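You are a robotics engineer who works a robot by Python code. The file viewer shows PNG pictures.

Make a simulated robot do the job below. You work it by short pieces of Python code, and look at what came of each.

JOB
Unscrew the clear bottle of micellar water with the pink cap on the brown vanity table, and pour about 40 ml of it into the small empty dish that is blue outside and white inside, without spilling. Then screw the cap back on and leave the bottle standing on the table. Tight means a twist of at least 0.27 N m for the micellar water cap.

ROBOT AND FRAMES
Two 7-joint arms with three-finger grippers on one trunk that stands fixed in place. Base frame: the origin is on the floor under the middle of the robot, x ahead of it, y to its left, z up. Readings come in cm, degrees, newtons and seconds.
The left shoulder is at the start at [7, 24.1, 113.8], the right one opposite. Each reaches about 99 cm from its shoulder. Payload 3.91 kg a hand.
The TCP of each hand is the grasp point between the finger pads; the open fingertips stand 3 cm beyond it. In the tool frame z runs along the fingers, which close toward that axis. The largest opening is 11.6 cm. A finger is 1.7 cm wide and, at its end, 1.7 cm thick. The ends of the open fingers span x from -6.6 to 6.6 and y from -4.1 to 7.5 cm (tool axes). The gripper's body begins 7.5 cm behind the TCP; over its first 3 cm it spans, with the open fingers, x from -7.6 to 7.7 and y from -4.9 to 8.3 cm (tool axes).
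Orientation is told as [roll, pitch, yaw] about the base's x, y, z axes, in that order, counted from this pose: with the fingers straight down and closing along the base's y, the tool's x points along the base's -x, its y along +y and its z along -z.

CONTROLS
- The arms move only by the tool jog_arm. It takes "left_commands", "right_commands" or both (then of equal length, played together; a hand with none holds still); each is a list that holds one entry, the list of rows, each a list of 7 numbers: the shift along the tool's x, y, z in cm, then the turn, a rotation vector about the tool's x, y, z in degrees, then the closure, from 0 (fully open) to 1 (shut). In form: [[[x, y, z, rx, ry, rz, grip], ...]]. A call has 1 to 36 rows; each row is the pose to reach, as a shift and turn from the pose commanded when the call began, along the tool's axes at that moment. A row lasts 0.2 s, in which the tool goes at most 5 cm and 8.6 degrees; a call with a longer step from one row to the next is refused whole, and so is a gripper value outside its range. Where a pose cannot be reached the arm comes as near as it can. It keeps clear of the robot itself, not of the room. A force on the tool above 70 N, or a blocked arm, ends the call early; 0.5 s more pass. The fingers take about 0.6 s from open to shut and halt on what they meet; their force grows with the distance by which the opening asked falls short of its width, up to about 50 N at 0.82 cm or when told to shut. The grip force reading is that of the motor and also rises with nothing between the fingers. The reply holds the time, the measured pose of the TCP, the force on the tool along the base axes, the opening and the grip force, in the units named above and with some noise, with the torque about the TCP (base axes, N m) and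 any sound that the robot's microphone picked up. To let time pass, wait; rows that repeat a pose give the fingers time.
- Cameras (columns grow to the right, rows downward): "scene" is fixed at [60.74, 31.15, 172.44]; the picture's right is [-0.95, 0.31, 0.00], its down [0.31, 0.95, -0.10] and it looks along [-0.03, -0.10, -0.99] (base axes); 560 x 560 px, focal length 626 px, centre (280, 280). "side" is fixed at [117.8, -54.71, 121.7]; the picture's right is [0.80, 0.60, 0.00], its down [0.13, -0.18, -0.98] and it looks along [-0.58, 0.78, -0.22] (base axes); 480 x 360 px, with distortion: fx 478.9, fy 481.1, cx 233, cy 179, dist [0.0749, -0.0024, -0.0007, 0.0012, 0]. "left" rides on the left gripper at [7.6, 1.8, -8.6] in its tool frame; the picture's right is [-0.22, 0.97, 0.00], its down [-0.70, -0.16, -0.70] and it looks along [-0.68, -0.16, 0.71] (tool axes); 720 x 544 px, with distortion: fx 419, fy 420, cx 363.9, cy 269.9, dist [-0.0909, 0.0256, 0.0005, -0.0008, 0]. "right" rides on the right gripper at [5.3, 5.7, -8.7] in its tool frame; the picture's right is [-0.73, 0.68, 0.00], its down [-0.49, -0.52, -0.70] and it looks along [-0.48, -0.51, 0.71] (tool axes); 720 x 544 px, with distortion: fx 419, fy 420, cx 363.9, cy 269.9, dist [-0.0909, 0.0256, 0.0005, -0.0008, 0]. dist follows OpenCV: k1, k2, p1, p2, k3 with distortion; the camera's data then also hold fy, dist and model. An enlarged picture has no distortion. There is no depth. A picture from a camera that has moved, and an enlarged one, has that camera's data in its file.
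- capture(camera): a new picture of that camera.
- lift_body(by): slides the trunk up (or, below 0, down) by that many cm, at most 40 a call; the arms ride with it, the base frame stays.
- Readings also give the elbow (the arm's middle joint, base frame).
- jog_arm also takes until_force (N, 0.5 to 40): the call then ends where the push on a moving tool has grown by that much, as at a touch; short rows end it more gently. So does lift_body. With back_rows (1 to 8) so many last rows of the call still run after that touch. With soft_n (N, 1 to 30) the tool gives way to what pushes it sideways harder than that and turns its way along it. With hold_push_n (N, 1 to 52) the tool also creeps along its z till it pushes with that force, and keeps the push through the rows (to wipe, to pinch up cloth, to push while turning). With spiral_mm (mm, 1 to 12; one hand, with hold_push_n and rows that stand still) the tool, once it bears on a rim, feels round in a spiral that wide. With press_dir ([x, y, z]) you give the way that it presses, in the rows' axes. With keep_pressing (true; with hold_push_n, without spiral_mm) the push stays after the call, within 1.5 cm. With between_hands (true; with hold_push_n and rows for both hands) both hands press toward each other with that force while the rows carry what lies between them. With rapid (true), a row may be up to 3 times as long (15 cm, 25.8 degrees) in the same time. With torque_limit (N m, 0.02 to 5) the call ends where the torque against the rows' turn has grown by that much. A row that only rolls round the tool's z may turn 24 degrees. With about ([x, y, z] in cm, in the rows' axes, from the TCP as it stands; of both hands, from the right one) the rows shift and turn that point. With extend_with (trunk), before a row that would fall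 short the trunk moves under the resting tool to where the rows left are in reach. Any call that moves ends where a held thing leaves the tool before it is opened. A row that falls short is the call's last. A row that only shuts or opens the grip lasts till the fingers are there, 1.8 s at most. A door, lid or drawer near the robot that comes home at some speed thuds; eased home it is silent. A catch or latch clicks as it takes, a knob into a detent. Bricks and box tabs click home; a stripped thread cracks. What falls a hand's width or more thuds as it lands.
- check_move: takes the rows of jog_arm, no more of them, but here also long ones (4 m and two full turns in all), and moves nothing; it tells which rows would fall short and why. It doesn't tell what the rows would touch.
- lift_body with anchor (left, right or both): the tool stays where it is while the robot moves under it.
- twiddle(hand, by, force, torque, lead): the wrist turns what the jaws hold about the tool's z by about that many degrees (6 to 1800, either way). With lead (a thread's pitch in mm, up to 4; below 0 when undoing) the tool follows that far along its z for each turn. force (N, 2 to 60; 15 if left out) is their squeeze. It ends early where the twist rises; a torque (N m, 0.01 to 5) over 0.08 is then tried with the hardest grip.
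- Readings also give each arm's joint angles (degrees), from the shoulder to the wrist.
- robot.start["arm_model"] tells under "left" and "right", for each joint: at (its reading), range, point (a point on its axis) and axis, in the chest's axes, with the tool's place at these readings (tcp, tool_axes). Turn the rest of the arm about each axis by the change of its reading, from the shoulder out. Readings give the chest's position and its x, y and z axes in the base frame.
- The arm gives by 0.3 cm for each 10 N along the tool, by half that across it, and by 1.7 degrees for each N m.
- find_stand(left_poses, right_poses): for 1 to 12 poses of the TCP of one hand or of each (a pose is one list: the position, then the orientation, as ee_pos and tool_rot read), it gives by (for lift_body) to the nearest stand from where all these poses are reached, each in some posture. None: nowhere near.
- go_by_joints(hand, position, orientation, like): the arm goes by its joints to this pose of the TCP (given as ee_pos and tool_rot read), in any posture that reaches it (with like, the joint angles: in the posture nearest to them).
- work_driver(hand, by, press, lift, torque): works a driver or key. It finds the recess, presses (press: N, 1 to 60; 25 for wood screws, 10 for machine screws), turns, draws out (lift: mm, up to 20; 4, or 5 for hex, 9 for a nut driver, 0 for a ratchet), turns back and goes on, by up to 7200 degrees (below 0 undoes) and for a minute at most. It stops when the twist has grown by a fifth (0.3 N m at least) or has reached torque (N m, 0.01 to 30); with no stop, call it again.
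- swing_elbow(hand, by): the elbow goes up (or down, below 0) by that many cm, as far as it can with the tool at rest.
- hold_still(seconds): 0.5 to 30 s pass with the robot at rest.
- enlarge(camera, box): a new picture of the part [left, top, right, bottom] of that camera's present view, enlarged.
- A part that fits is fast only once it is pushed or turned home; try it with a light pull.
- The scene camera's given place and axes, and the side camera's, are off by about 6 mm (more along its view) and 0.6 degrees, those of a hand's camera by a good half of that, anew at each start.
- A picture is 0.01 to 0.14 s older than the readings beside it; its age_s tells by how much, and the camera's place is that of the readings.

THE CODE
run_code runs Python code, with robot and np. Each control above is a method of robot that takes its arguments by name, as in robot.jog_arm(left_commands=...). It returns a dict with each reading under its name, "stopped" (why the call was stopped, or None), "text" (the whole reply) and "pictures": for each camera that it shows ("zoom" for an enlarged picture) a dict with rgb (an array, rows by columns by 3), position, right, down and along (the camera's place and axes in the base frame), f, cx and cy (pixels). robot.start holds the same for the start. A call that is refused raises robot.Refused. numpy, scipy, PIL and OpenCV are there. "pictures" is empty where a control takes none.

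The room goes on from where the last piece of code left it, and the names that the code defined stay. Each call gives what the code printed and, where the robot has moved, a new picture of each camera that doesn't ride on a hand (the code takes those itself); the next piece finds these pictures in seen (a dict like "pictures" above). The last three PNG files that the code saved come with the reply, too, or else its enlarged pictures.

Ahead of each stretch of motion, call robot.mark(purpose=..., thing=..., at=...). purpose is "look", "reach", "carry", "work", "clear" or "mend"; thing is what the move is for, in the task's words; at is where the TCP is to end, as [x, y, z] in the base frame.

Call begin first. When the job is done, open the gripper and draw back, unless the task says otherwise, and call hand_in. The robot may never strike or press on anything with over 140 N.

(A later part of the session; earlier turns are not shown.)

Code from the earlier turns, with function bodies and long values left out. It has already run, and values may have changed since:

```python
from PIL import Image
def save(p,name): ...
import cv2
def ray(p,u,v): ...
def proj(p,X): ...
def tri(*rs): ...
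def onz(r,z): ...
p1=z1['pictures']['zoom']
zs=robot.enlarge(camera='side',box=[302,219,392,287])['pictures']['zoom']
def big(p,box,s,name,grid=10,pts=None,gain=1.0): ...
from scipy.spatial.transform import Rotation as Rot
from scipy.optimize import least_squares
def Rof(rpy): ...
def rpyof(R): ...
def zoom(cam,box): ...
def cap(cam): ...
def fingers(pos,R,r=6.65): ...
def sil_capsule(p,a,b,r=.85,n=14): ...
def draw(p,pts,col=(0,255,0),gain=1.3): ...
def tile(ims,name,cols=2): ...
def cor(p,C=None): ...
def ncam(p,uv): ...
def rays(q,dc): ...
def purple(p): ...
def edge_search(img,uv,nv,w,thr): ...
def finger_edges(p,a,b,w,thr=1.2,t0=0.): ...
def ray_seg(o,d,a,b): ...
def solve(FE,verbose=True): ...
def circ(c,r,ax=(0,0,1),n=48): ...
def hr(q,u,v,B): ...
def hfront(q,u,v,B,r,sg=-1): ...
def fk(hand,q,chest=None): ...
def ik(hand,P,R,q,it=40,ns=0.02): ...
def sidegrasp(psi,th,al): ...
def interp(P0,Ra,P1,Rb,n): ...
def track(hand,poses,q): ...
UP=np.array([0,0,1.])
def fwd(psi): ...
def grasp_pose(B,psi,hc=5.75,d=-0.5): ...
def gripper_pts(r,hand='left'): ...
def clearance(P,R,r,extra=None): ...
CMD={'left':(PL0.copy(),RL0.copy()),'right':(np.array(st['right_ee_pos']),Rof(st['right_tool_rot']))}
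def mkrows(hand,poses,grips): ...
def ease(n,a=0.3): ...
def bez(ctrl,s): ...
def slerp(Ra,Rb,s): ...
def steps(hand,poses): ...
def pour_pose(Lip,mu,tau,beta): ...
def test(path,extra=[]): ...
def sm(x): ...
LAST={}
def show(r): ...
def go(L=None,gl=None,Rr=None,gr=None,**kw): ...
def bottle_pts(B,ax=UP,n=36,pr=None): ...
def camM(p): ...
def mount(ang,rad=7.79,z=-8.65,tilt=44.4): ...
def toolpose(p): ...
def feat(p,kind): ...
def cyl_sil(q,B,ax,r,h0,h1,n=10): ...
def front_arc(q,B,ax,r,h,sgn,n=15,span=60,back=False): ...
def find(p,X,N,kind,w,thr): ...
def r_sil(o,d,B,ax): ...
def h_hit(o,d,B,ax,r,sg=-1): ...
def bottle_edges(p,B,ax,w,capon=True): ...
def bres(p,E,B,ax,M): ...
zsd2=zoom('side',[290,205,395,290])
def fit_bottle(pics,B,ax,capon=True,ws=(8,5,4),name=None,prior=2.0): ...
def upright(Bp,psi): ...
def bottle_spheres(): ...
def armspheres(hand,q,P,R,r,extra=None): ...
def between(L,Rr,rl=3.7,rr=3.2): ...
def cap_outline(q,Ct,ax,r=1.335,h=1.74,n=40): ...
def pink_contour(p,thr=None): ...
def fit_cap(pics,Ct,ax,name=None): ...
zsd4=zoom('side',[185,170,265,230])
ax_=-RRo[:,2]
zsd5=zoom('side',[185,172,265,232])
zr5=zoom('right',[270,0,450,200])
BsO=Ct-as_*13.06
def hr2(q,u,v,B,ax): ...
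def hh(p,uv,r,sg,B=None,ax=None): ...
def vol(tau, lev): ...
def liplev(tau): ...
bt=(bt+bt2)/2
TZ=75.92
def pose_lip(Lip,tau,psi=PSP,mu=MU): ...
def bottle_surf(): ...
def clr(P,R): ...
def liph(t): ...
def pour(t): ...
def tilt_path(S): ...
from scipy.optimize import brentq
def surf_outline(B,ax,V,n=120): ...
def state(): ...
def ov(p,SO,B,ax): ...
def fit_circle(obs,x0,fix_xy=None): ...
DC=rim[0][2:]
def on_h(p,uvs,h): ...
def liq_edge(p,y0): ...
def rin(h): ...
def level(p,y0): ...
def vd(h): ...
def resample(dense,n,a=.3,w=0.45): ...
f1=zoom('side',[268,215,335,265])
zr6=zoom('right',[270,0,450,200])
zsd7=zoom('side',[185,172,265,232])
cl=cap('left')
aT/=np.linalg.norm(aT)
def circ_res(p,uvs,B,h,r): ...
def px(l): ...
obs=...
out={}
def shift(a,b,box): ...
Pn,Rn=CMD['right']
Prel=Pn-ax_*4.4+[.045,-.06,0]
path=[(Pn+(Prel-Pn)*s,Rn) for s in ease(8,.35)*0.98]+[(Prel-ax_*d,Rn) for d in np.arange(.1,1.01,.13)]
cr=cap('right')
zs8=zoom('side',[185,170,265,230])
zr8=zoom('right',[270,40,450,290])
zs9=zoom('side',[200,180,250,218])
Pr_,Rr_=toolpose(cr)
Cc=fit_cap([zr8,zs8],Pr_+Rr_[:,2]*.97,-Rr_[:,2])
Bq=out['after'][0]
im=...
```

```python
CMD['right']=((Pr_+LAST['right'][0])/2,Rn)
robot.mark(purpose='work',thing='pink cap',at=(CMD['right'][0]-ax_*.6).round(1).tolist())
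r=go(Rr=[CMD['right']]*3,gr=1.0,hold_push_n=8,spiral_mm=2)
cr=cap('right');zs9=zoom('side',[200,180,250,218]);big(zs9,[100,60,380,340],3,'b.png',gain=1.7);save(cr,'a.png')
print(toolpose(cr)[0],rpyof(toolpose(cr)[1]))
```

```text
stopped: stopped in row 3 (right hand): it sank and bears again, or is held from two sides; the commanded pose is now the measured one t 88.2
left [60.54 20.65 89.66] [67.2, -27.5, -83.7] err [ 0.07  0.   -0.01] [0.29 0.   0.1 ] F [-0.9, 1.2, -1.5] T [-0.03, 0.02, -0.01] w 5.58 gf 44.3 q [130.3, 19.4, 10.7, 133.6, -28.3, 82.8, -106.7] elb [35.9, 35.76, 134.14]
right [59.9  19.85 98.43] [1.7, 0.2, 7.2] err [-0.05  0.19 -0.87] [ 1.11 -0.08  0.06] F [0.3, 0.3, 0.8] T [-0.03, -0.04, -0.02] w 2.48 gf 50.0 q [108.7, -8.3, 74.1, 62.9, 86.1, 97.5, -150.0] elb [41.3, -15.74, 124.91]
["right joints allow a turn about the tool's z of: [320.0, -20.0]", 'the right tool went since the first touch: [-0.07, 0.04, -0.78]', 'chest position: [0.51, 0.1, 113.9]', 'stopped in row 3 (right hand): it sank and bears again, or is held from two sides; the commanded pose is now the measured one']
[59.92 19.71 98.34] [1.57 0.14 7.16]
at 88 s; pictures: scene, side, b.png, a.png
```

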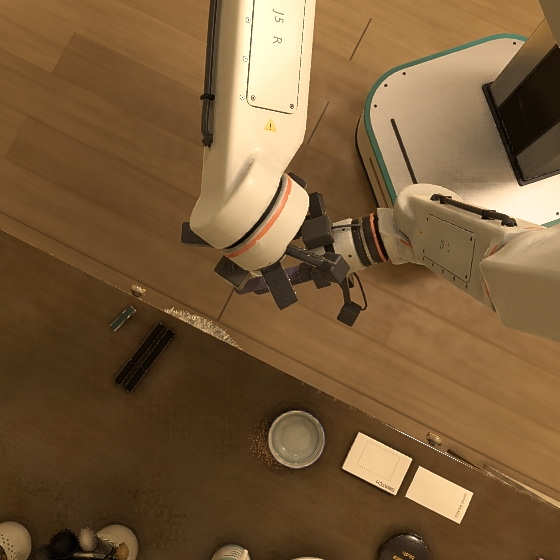

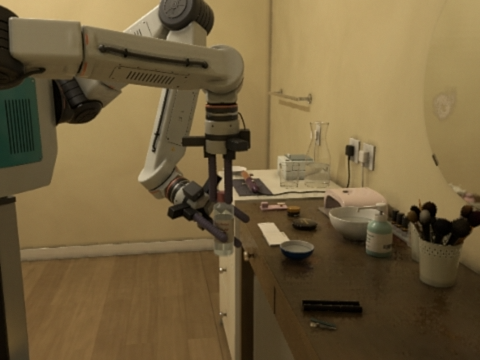

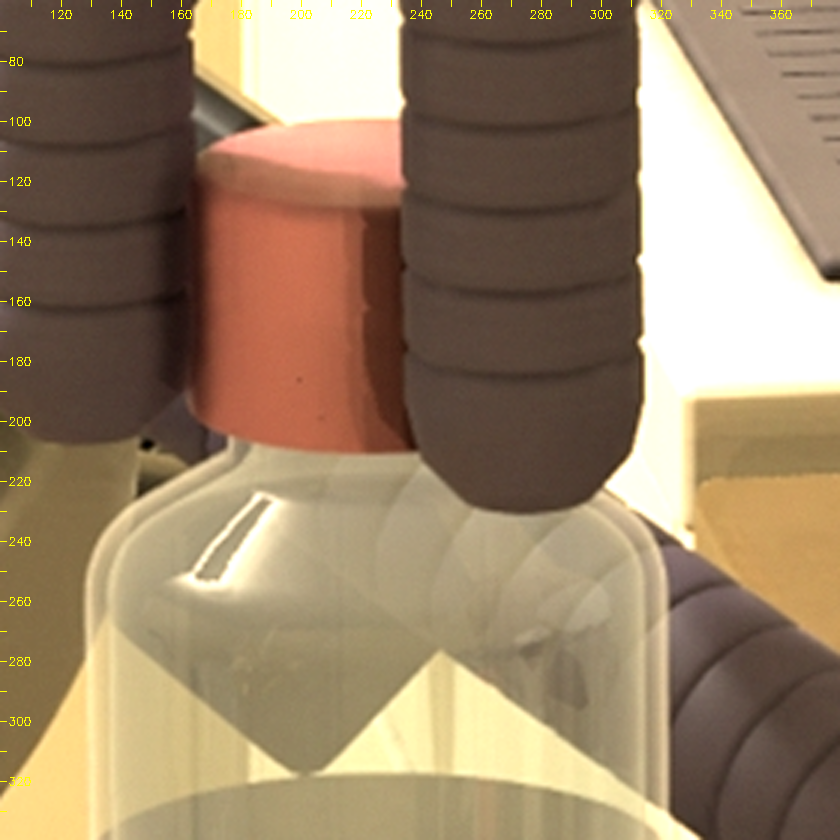

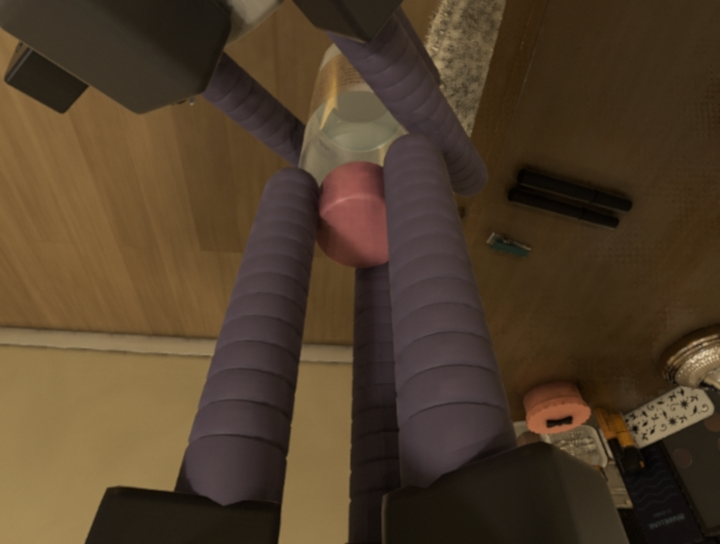

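```python
Pr_,Rr_=toolpose(cr);Pq=(Pr_+LAST['right'][0])/2;Rq=Rof([1.63,.17,7.17]);CMD['right']=(Pq,Rq)
Rq2=Rof([1.1,.3,7.17]);Pq2=Pq+Rq[:,2]*2-Rq2[:,2]*2
def rollz(R,a): return R@Rot.from_rotvec([0,0,np.radians(a)]).as_matrix()
angs=[2,10,24,44,66,88,110,132,154,176,197,215,229,239]+list(range(246,313,7))
path=[(Pq2,rollz(Rq2,a)) for a in angs]
robot.mark(purpose='work',thing='pink cap',at=(Pq2-UP*.25).round(1).tolist())
r=go(Rr=path,gr=1.0,hold_push_n=5,torque_limit=.34)
cr=cap('right');zs9=zoom('side',[200,180,250,218]);big(zs9,[100,60,380,340],3,'b.png',gain=1.7);lab2=zoom('left',[260,170,470,400]);tile([cr['rgb'],lab2['rgb']],'a.png')
print(toolpose(cr)[0],rpyof(toolpose(cr)[1]))
```

```text
stopped: None t 94.9
left [60.51 20.86 89.41] [67.4, -27.5, -84.0] err [ 0.04  0.21 -0.26] [ 0.31 -0.18 -0.11] F [0.3, 1.2, -6.1] T [-0.02, -0.15, -0.03] w 5.58 gf 44.3 q [130.0, 19.3, 10.6, 133.5, -28.8, 83.3, -106.8] elb [35.96, 35.95, 134.07]
right [59.76 19.72 97.91] [1.1, -0.8, 58.1] err [-0.15 -0.08 -0.48] [ 0.21  0.08 -0.06] F [-0.7, -1.3, 5.5] T [-0.06, 0.19, 0.04] w 2.48 gf 49.3 q [102.1, -7.2, 83.3, 62.7, 71.8, 105.5, 157.6] elb [42.73, -16.07, 121.28]
["right joints allow a turn about the tool's z of: [20.0, -330.0]", 'chest position: [0.51, 0.11, 113.9]']
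[59.85 19.83 98.06] [ 1.15 -0.89 58.08]
at 95 s; pictures: scene, side, b.png, a.png
```

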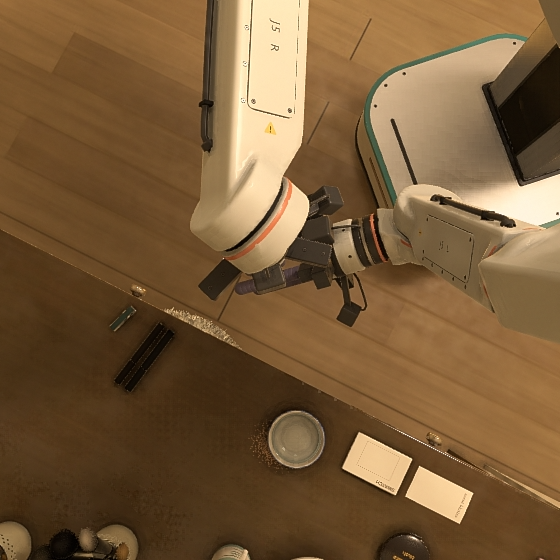

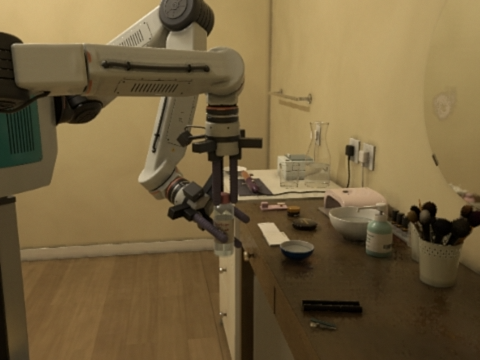

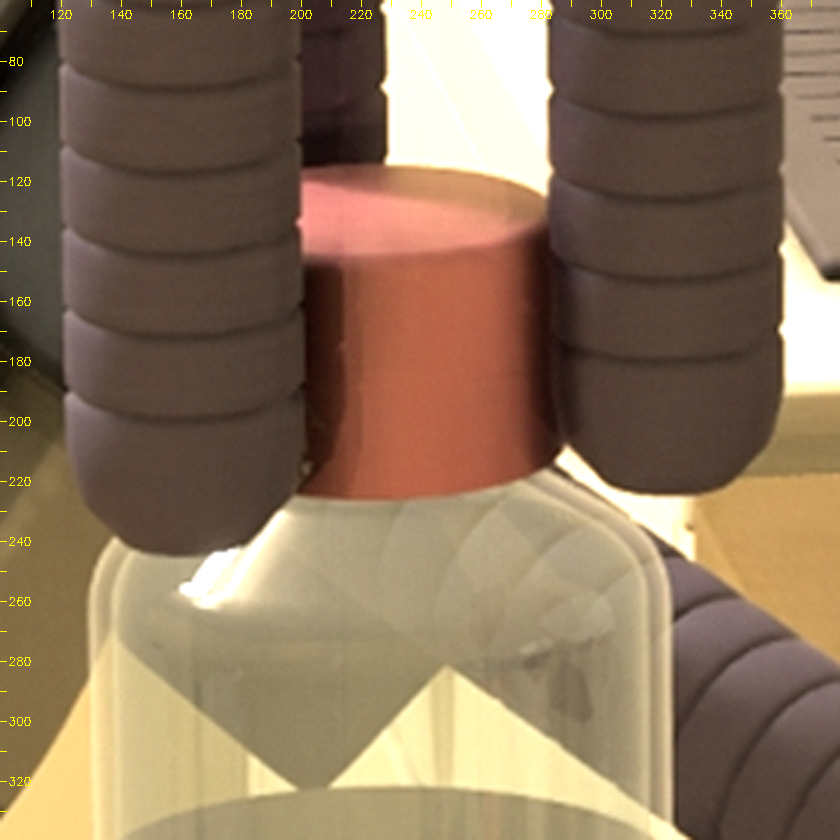

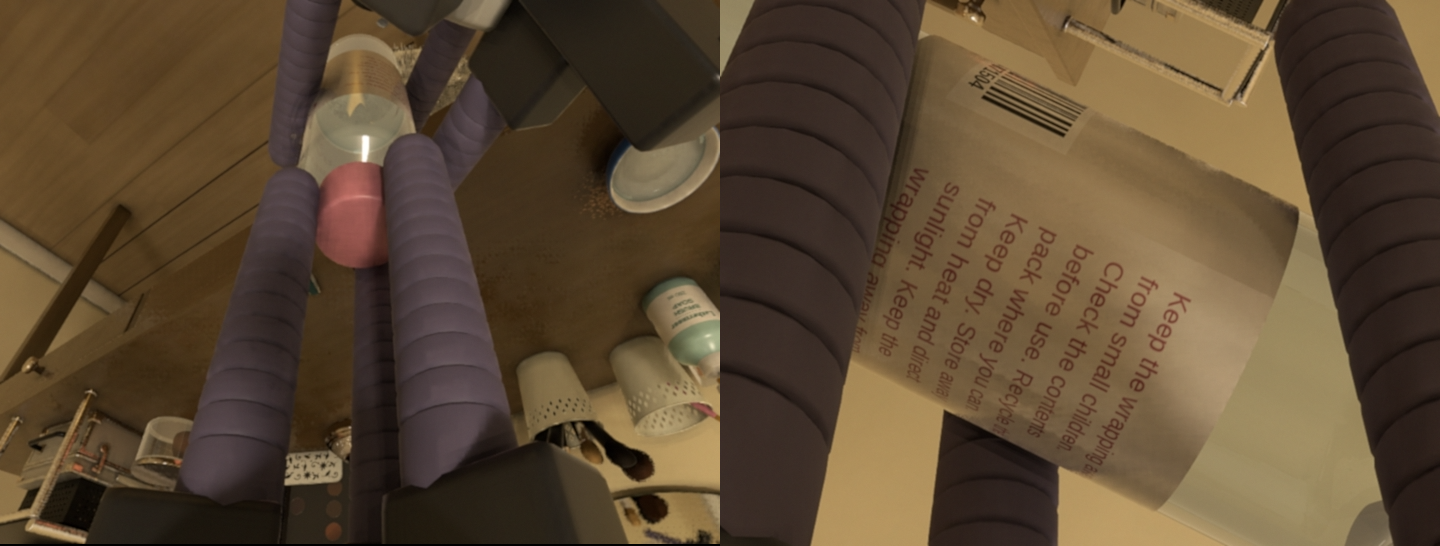

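```python
Pr_,Rr_=toolpose(cr);Pq=(Pr_+LAST['right'][0])/2;Rq=CMD['right'][1];CMD['right']=(Pq,Rq)
Pu=Pq+UP*.2
back=[0,0,0,-10,-30,-53,-76,-99,-122,-145,-166,-180,-185,-185]
gs=[.70]*13+[1.0]
robot.mark(purpose='work',thing='pink cap',at=Pu.round(1).tolist())
r=go(Rr=[(Pu,Rq)]+[(Pu,rollz(Rq,a)) for a in back[1:]],gr=gs)
Pq,Rq=CMD['right']
angs=[2]+list(np.arange(7,182,6.))
r=go(Rr=[(Pq-UP*.25*a/360,rollz(Rq,a)) for a in angs],gr=1.0,torque_limit=.34)
cr=cap('right');zs9=zoom('side',[200,180,250,218]);big(zs9,[100,60,380,340],3,'b.png',gain=1.7);lab3=zoom('left',[260,170,470,400]);tile([lab2['rgb'],lab3['rgb']],'a.png')
print(toolpose(cr)[0],rpyof(toolpose(cr)[1]),'turned',np.degrees(Rot.from_matrix(Rq.T@toolpose(cr)[1]).as_rotvec()))
```

```text
stopped: None t 98.7
left [60.39 20.73 89.46] [67.2, -27.6, -83.8] err [-0.08  0.08 -0.21] [ 0.19 -0.01  0.  ] F [-0.3, 0.1, -1.0] T [0.01, -0.05, 0.01] w 5.58 gf 44.0 q [130.4, 19.4, 10.7, 133.7, -28.2, 82.8, -106.7] elb [35.96, 35.61, 134.34]
right [59.79 19.7  97.91] [-0.8, 1.0, -116.8] err [-0.01 -0.07 -0.28] [ 0.2  -0.17  0.04] F [0.0, 0.2, -0.1] T [-0.04, -0.02, -0.04] w 2.48 gf 49.1 q [107.0, -8.1, 76.2, 62.8, 82.7, 99.4, -26.4] elb [41.87, -15.84, 123.55]
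["right joints allow a turn about the tool's z of: [200.0, -140.0]", 'chest position: [0.51, 0.1, 113.85]']
stopped: stopped in row 9 (right hand): the torque grew by the amount asked; the commanded pose is now the measured one t 101.0
left [60.36 20.74 89.44] [66.8, -27.5, -84.0] err [-0.11  0.09 -0.23] [ 0.25  0.35 -0.38] F [0.1, -1.1, -1.5] T [0.08, 0.02, 0.29] w 5.58 gf 44.7 q [130.6, 19.6, 10.6, 133.8, -28.2, 82.1, -106.4] elb [35.77, 35.91, 134.62]
right [59.78 19.7  97.86] [-1.2, 0.2, -159.1] err [-0.02 -0.07 -0.2 ] [  0.88  -2.81 138.71] F [1.0, 0.8, 0.7] T [0.02, -0.08, -0.23] w 2.48 gf 49.1 q [106.3, -8.0, 77.1, 62.8, 80.8, 100.3, 16.0] elb [41.99, -15.8, 123.15]
["right joints allow a turn about the tool's z of: [160.0, -180.0]", 'chest position: [0.51, 0.09, 113.85]', 'stopped in row 9 (right hand): the torque grew by the amount asked; the commanded pose is now the measured one']
[59.89 19.75 98.04] [  -1.11    0.22 -159.11] turned [-0.12  0.23 42.27]
at 101 s; pictures: scene, side, b.png, a.png
```

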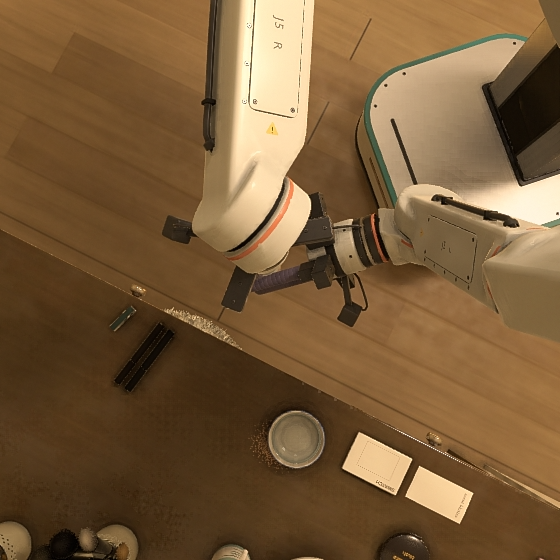

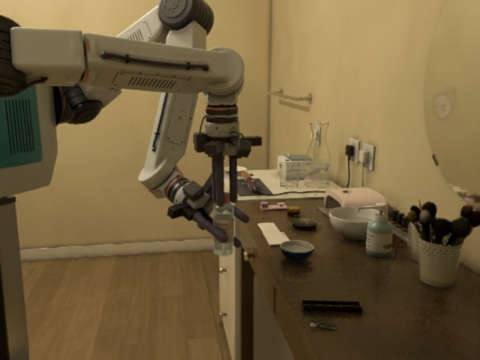

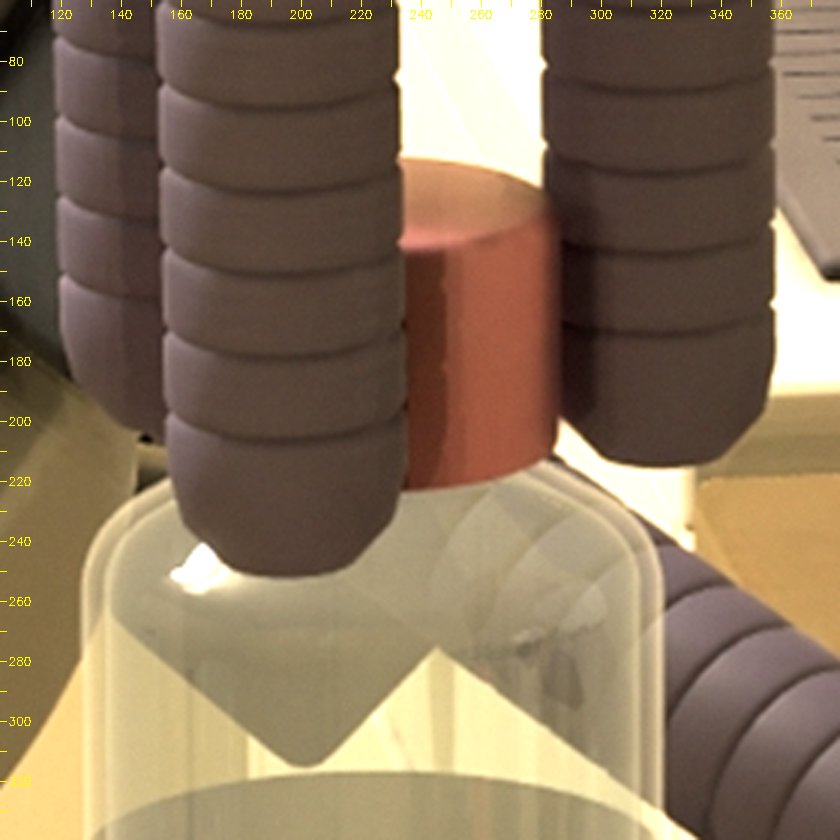

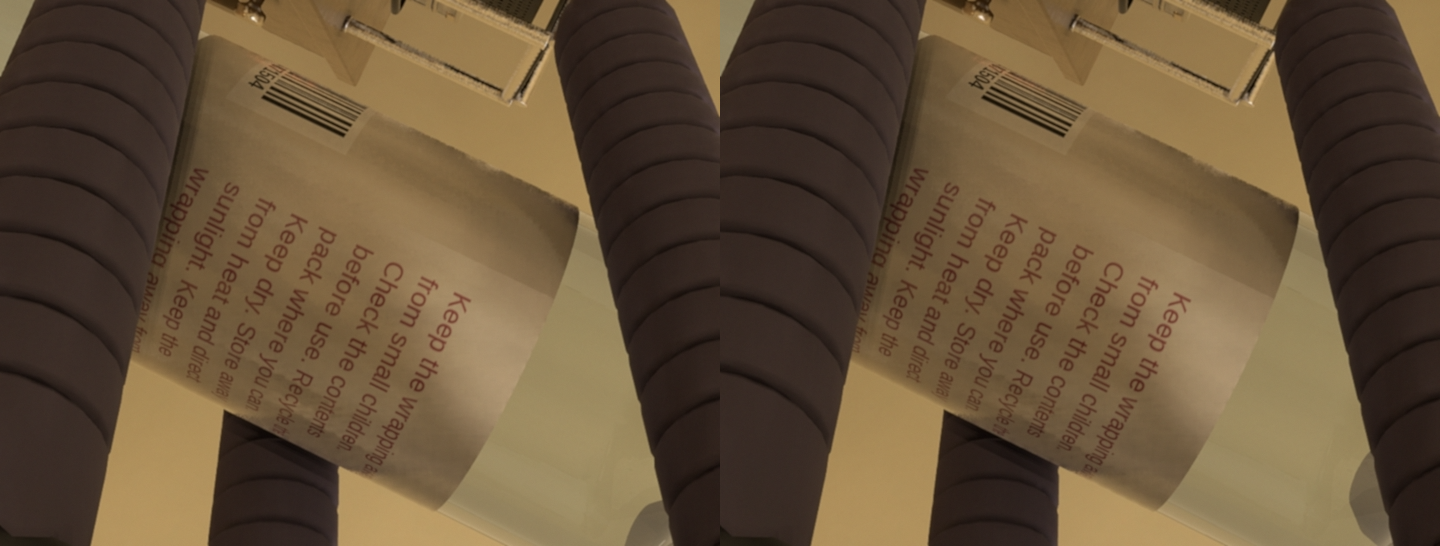

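```python
Pr_,Rr_=toolpose(cr);Pq=(Pr_+LAST['right'][0])/2;Rq=Rr_;CMD['right']=(Pq,Rq)
robot.mark(purpose='work',thing='pink cap',at=Pq.round(1).tolist())
tot=0
for stp in(4,2.5,2.5,2.5,2.5):
    tot+=stp
    r=robot.jog_arm(right_commands=[mkrows('right',[(Pq,rollz(Rq,tot-stp/2)),(Pq,rollz(Rq,tot))],1.0)]);CMD['right']=(Pq,rollz(Rq,tot))
    tq=(r['right_torque'][2]-r['left_torque'][2])/2
    print(tot,r['stopped'],r['right_torque'],r['left_torque'],r['right_tool_rot'],r['left_tool_rot'],round(tq,3))
    if tq>=.38 or r['stopped']: break
show(r)
```

```text
4 None [0.04, -0.05, 0.44] [0.0, -0.01, -0.44] [-1.0, 0.3, -161.4] [66.8, -27.6, -85.2] 0.44
stopped: None t 101.7
left [60.34 20.75 89.42] [66.8, -27.6, -85.2] err [-0.13  0.1  -0.25] [ 0.16  0.34 -1.58] F [-1.5, -0.8, -1.5] T [0.0, -0.01, -0.44] w 5.58 gf 44.6 q [130.8, 20.2, 10.0, 133.8, -29.9, 81.2, -106.0] elb [35.31, 36.27, 134.06]
right [59.78 19.75 97.82] [-1.0, 0.3, -161.4] err [-0.05  0.02 -0.13] [-0.07 -0.19  1.71] F [0.1, -0.5, 0.5] T [0.04, -0.05, 0.44] w 2.48 gf 50.1 q [106.3, -8.1, 77.2, 62.8, 80.6, 100.4, 18.5] elb [41.99, -15.8, 123.15]
["right joints allow a turn about the tool's z of: [150.0, -190.0]", 'chest position: [0.51, 0.12, 113.85]']
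at 102 s; pictures: scene, side
```

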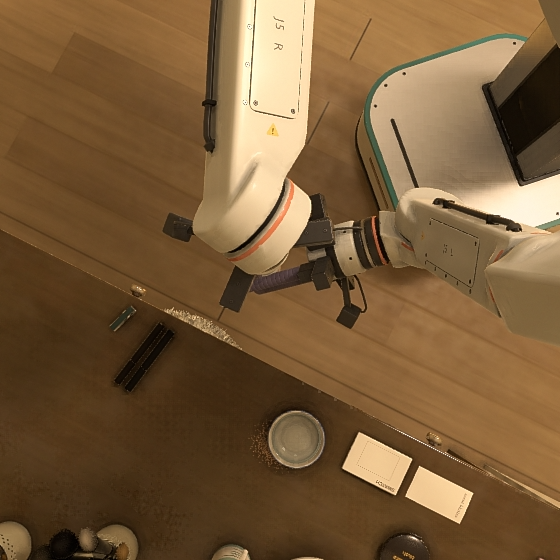

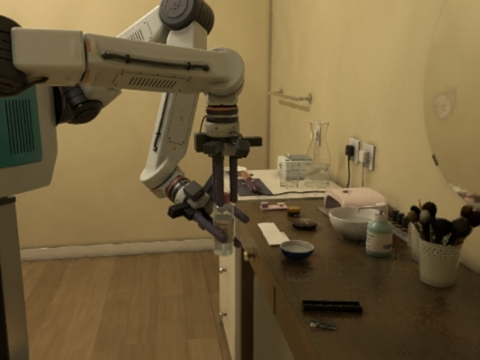

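```python
Pq,Rq=CMD['right'];PLc,RLc=CMD['left']
Pset=np.array([78.69,40.31,81.29]);Rset=Rof([67.52,-27.97,-38.84])
Pend=np.array([54,-2,108.])
nR=15;Sr=ease(nR,.35);NN=26
Rr=[(Pq,Rq)]*2+[(bez([Pq,Pq+[0,0,9],Pq+[0,-2,9],Pend],s),Rq) for s in Sr];Rr+=[Rr[-1]]*(NN-len(Rr))
gr=[.66,.62,.6,.6,.6,.6]+[.6*(1-sm(k/8)) for k in range(1,NN-5)]
Sl=ease(NN-7,.3);Ptop=Pset+UP*1.0
L=[(PLc,RLc)]*7+[(bez([PLc,PLc+[10,9,0],Ptop+[-1,-1,8],Ptop],s),slerp(RLc,Rset,sm(s/.9))) for s in Sl]
print(steps('left',L),steps('right',Rr),len(gr))
bw=between(L,Rr,rr=3.2)[0];bw2=between(L,Rr,rr=6.65)[0];print(bw,bw2[8:]);print([clr(*x)[:2].tolist() for x in L[12:]])
ck=robot.check_move(left_commands=[mkrows('left',L,.585)],right_commands=[mkrows('right',Rr,gr)])['text'];print(ck)
assert 'every row' in ck and bw[7:].min()>2 and min(clr(*x).min() for x in L)>.9
robot.mark(purpose='carry',thing='bottle of micellar water',at=Pset.round(1).tolist())
r=go(L,.585,Rr,gr)
cl=cap('left');zsa=zoom('side',[290,205,395,290]);tile([draw(zsa,[],gain=1.4),draw(zsd2,[],gain=1.4),cl['rgb']],'a.png')
print(toolpose(cl)[0],rpyof(toolpose(cl)[1]));print('label shift',shift(zsd2,zsa,[235,195,300,218]),'cap',shift(zsd2,zsa,[238,84,298,122]))
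```

```text
(np.float64(2.4679327807240328), np.float64(5.035660023015349)) (np.float64(3.557759625699712), np.float64(0.0)) 26
[ 0.3  0.3  0.3  0.7  1.3  1.7  2.4  2.8  3.4  4.9  7.1  9.7 13.2 16.5 18.4 19.8 20.2 20.1 20.3 20.6 20.9 21.3 21.8 22.  22.2 22.2] [ 2.8  4.8  7.1  8.3 11.5 14.8 17.  18.  18.2 17.9 18.  18.2 18.5 19.  19.4 19.8 19.9 20. ]
[[8.3, 11.7], [8.2, 11.0], [8.0, 10.3], [7.8, 9.5], [7.5, 8.8], [7.0, 8.1], [6.4, 7.4], [5.7, 6.7], [4.8, 5.9], [3.7, 5.1], [2.7, 4.1], [1.8, 3.2], [1.2, 2.6], [0.9, 2.4]]
every row is in reach
Traceback (most recent call last):
  File "code47", line 13, in <module>
    assert 'every row' in ck and bw[7:].min()>2 and min(clr(*x).min() for x in L)>.9
           ^^^^^^^^^^^^^^^^^^^^^^^^^^^^^^^^^^^^^^^^^^^^^^^^^^^^^^^^^^^^^^^^^^^^^^^^^
AssertionError
at 102 s; pictures: scene, side
```

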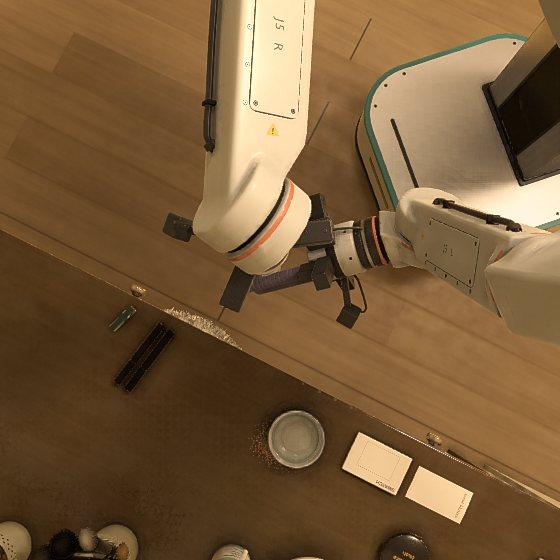

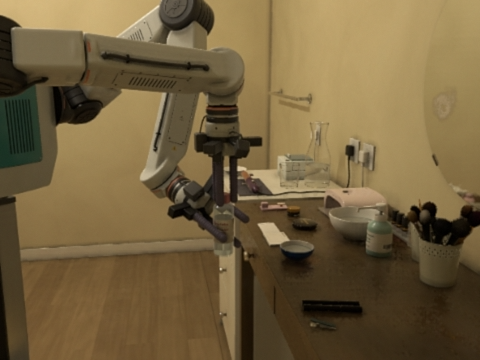

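```python
robot.mark(purpose='carry',thing='bottle of micellar water',at=Pset.round(1).tolist())
r=go(L,.585,Rr,gr)
cl=cap('left');zsa=zoom('side',[290,205,395,290]);tile([draw(zsa,[],gain=1.4),draw(zsd2,[],gain=1.4),cl['rgb']],'a.png')
print(toolpose(cl)[0],rpyof(toolpose(cl)[1]),CMD['left'][0])
```

```text
stopped: None t 108.3
left [78.87 40.17 82.16] [67.5, -27.9, -39.7] err [ 0.18 -0.14 -0.13] [ 0.03  0.07 -0.87] F [0.0, 0.6, -0.1] T [0.01, -0.01, 0.02] w 5.58 gf 44.7 q [109.5, 16.6, 13.8, 86.1, 17.8, 71.0, -110.5] elb [41.65, 33.64, 122.78]
right [ 54.05  -1.83 107.93] [-1.2, 0.4, -162.6] err [ 0.05  0.17 -0.07] [ 0.15 -0.22  0.51] F [0.0, 0.3, 0.8] T [0.02, 0.0, -0.05] w 11.6 gf 0.0 q [119.0, 27.0, 79.4, 99.8, 82.3, 106.2, 19.0] elb [37.47, -38.1, 130.29]
["left joints allow a turn about the tool's z of: [100.0, -360.0]", "right joints allow a turn about the tool's z of: [180.0, -190.0]", 'chest position: [0.61, -0.0, 113.85]']
[78.92 40.1  82.11] [ 67.45 -27.78 -39.79] [78.69 40.31 82.29]
at 108 s; pictures: scene, side, a.png
```

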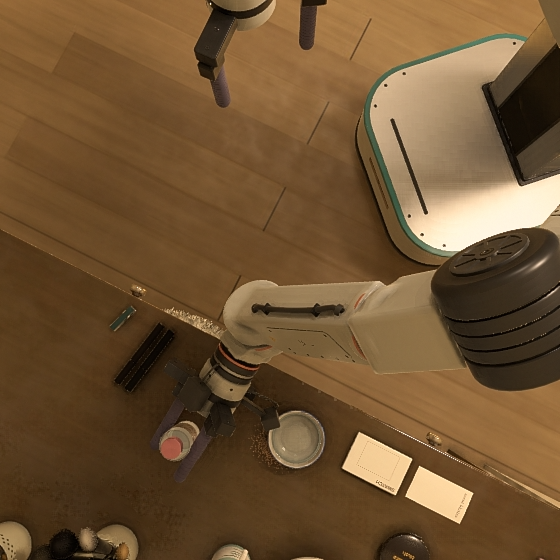

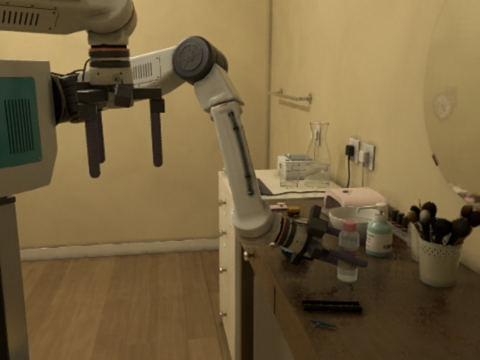

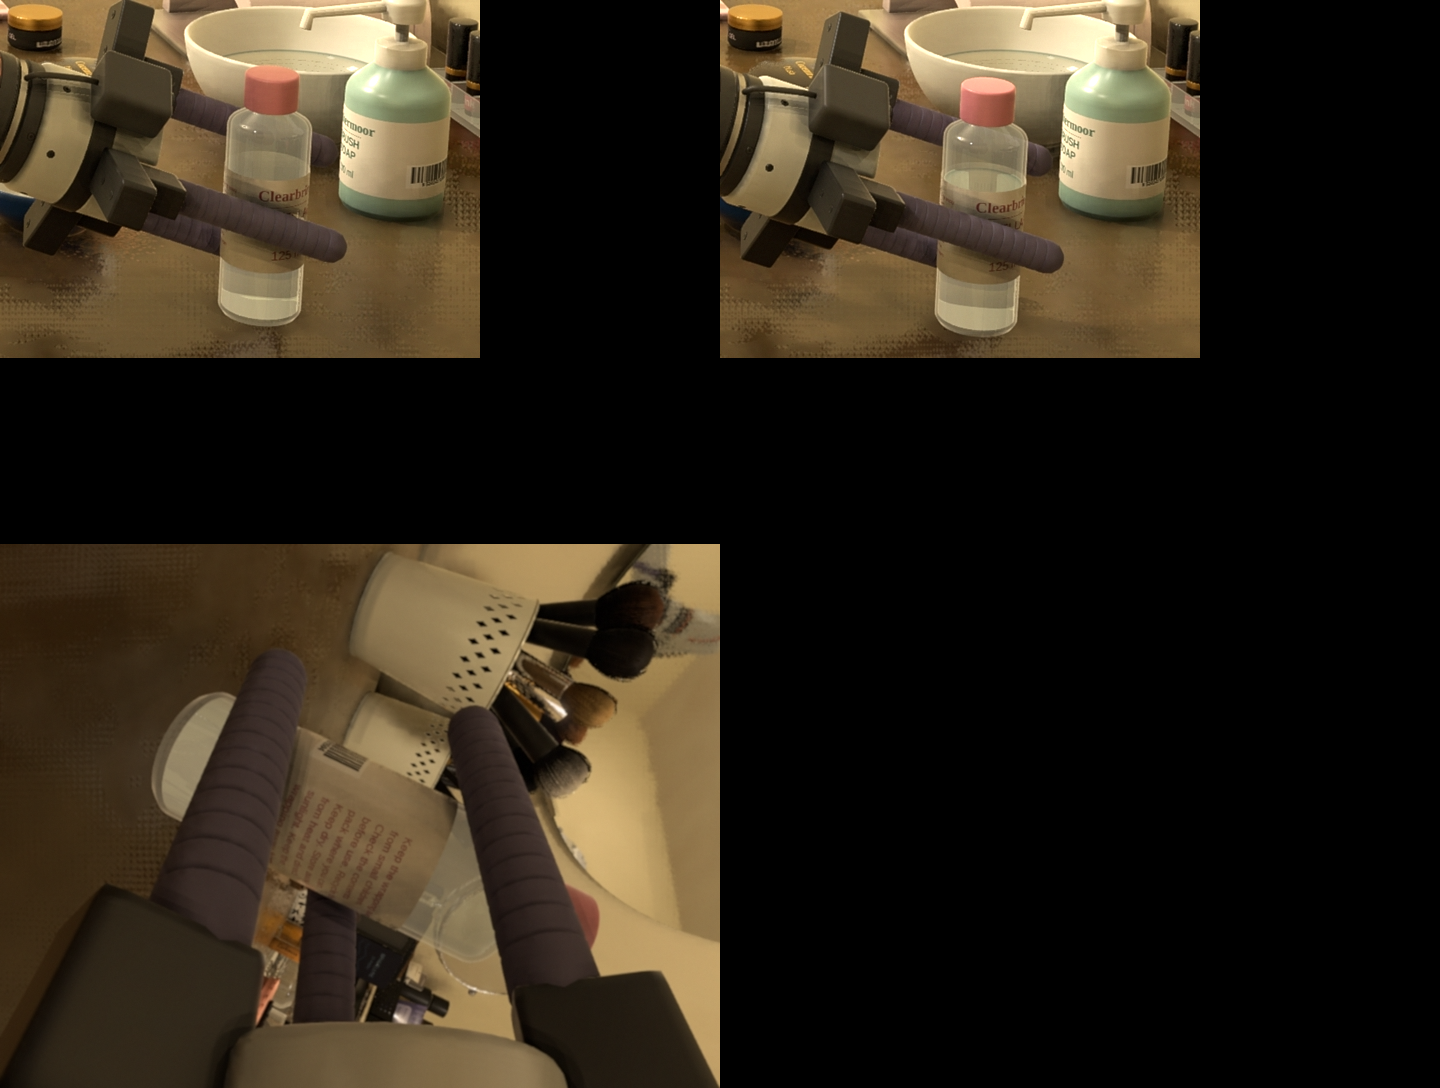

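```python
P0_,R0_=CMD['left']
robot.mark(purpose='carry',thing='bottle of micellar water',at=Pset.round(1).tolist())
r=go([(P0_-UP*d,R0_) for d in(.2,.4,.55,.7,.82,.94,1.06,1.18)],.585,until_force=3)
cl=cap('left');zsa=zoom('side',[290,205,395,290]);tile([draw(zsa,[],gain=1.4),draw(zsd2,[],gain=1.4)],'a.png')
print(toolpose(cl)[0],rpyof(toolpose(cl)[1]))
```

```text
stopped: stopped in row 8 (left hand): the force on the tool changed by as much as was asked; the commanded pose now lies on the row's line, as far along as the tool got t 110.4
left [78.89 40.08 81.38] [67.3, -28.0, -39.7] err [ 0.2  -0.23  0.27] [-0.17  0.1  -0.96] F [0.8, 0.8, 0.9] T [-0.01, -0.04, 0.0] w 5.58 gf 44.4 q [108.4, 16.2, 13.8, 85.3, 17.6, 71.1, -109.9] elb [41.77, 33.76, 122.14]
right [ 54.04  -1.85 107.92] [-1.2, 0.4, -162.6] err [ 0.04  0.15 -0.08] [ 0.15 -0.22  0.51] F [0.2, -1.4, 0.1] T [0.02, 0.02, 0.01] w 11.6 gf 0.0 q [119.0, 27.0, 79.4, 99.8, 82.3, 106.2, 19.0] elb [37.47, -38.1, 130.29]
["left joints allow a turn about the tool's z of: [100.0, -360.0]", 'chest position: [0.59, -0.01, 113.85]', "stopped in row 8 (left hand): the force on the tool changed by as much as was asked; the commanded pose now lies on the row's line, as far along as the tool got"]
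[78.89 40.05 81.35] [ 67.41 -28.06 -39.57]
at 110 s; pictures: scene, side, a.png
```

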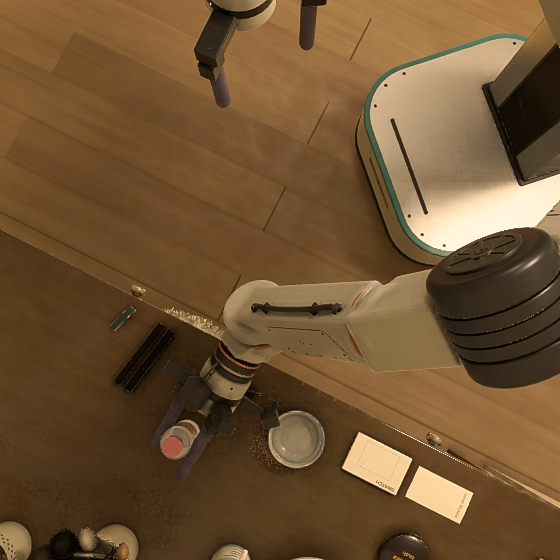

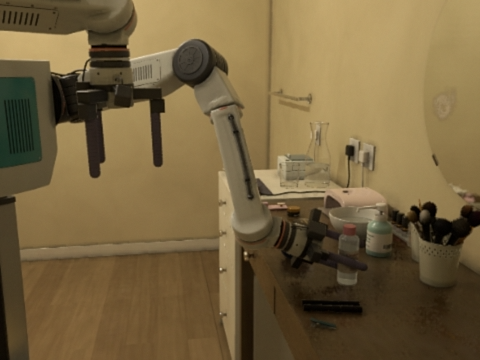

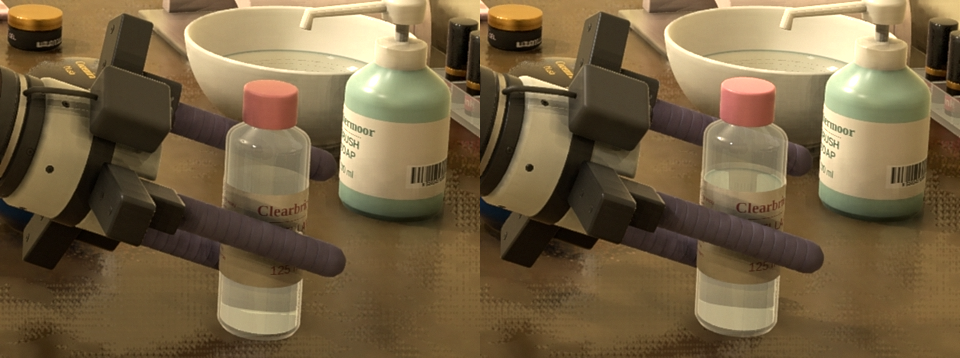

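```python
P0_,R0_=toolpose(cl);CMD['left']=(P0_,R0_);B0=P0_+R0_@bt;B0[2]=TZ
zb_=R0_[:,2];P1_=P0_+UP*.6;Pend=P0_-zb_*15+UP*6
S=ease(10,.35)
L=[(P0_,R0_),(P0_+UP*.15,R0_),(P1_,R0_)]+[(bez([P1_,P1_-zb_*8+UP*.5,Pend],s),R0_) for s in S]
g=[.43,.43,.34]+[.34,.34,.34,.33,.3,.2,.1,0,0,0]
for (P,R),gg in zip(L,g): print(np.round(clearance(P,R,6.65-5.8*gg)[:3],2),end=' ')
ck=robot.check_move(left_commands=[mkrows('left',L,g)])['text'];print(ck)
assert 'every row' in ck
robot.mark(purpose='clear',thing='bottle of micellar water',at=Pend.round(1).tolist())
r=go(L,g)
zsb=zoom('side',[302,219,392,287]);zd9=zoom('scene',[140,380,340,500]);zd10=zoom('side',[265,205,385,295])
tile([draw(zs,[],gain=1.3),draw(zsb,[],gain=1.3),draw(p1,[],gain=1.3),draw(zd9,[],gain=1.3)],'a.png');save(zd10,'b.png')
print('cap vs label shift',shift(zs,zsb,[215,20,290,88]),shift(zs,zsb,[225,172,297,270]))
```

```text
[0.47 1.61 0.14] [0.62 1.75 0.14] [0.64 2.16 0.39] [0.84 2.37 0.4 ] [1.42 3.03 0.39] [2.36 4.23 0.42] [3.5  5.87 0.72] [4.68 6.41 1.86] [5.68 6.36 3.92] [6.82 6.85 6.37] [7.93 7.69 8.63] [9.09 8.79 9.79] [ 9.52  9.22 10.23] every row is in reach
stopped: None t 114.0
left [68.06 31.04 92.3 ] [67.3, -27.9, -39.6] err [ 0.08 -0.07 -0.14] [ 0.03  0.18 -0.08] F [-0.1, -0.3, -0.2] T [0.03, 0.02, 0.0] w 11.57 gf 0.1 q [129.2, 10.2, 15.9, 114.2, 23.2, 85.0, -111.0] elb [37.17, 29.62, 134.86]
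right [ 54.03  -1.87 107.92] [-1.2, 0.4, -162.6] err [ 0.03  0.13 -0.08] [ 0.15 -0.22  0.51] F [0.0, 0.0, -1.0] T [0.01, 0.01, -0.01] w 11.6 gf 0.1 q [118.9, 27.0, 79.4, 99.8, 82.3, 106.2, 19.0] elb [37.47, -38.1, 130.29]
["left joints allow a turn about the tool's z of: [80.0, -360.0]", 'chest position: [0.5, 0.09, 113.93]']
cap vs label shift (2.5, 3.0, 0.98) (1.25, 4.0, 0.94)
at 114 s; pictures: scene, side, a.png, b.png
```

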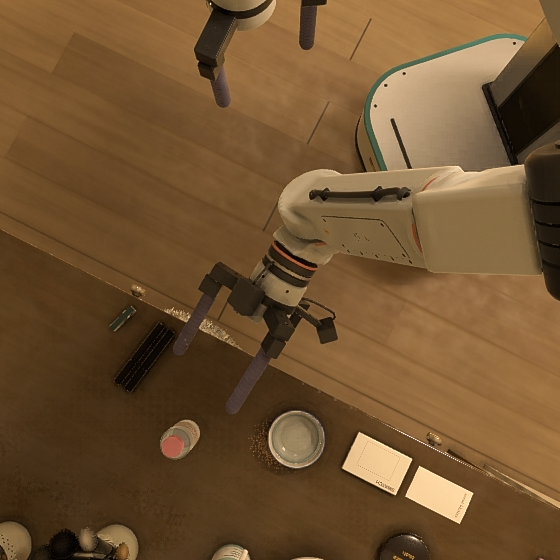

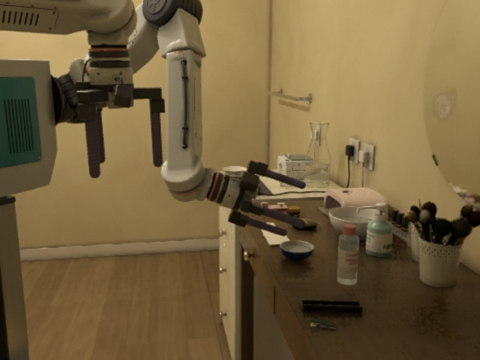

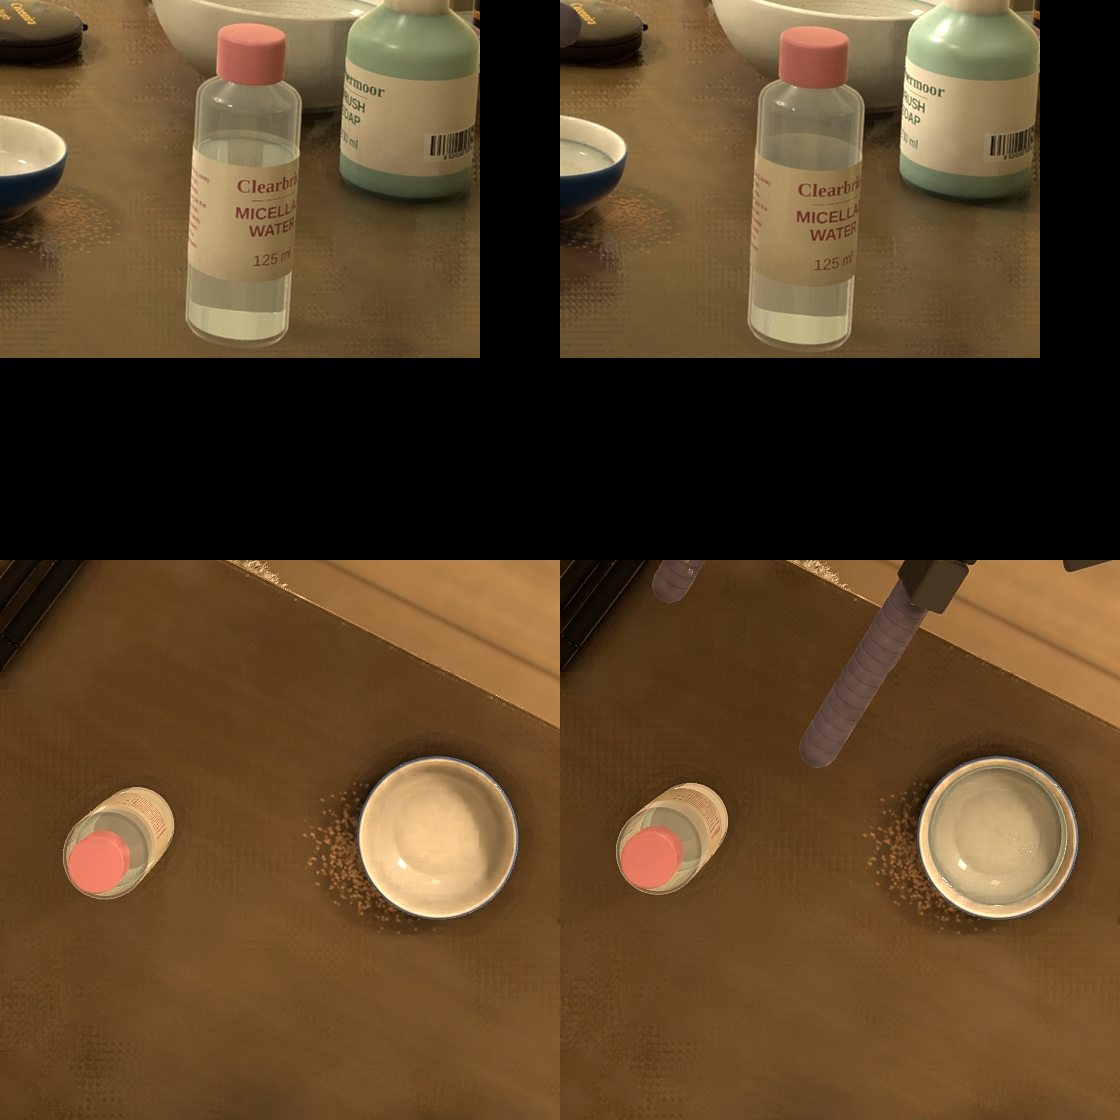

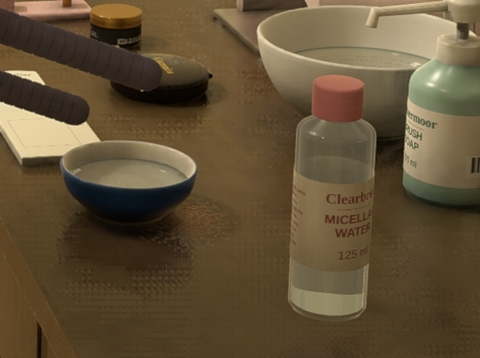

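Request:
hand_in()

```text
Handed in.
```

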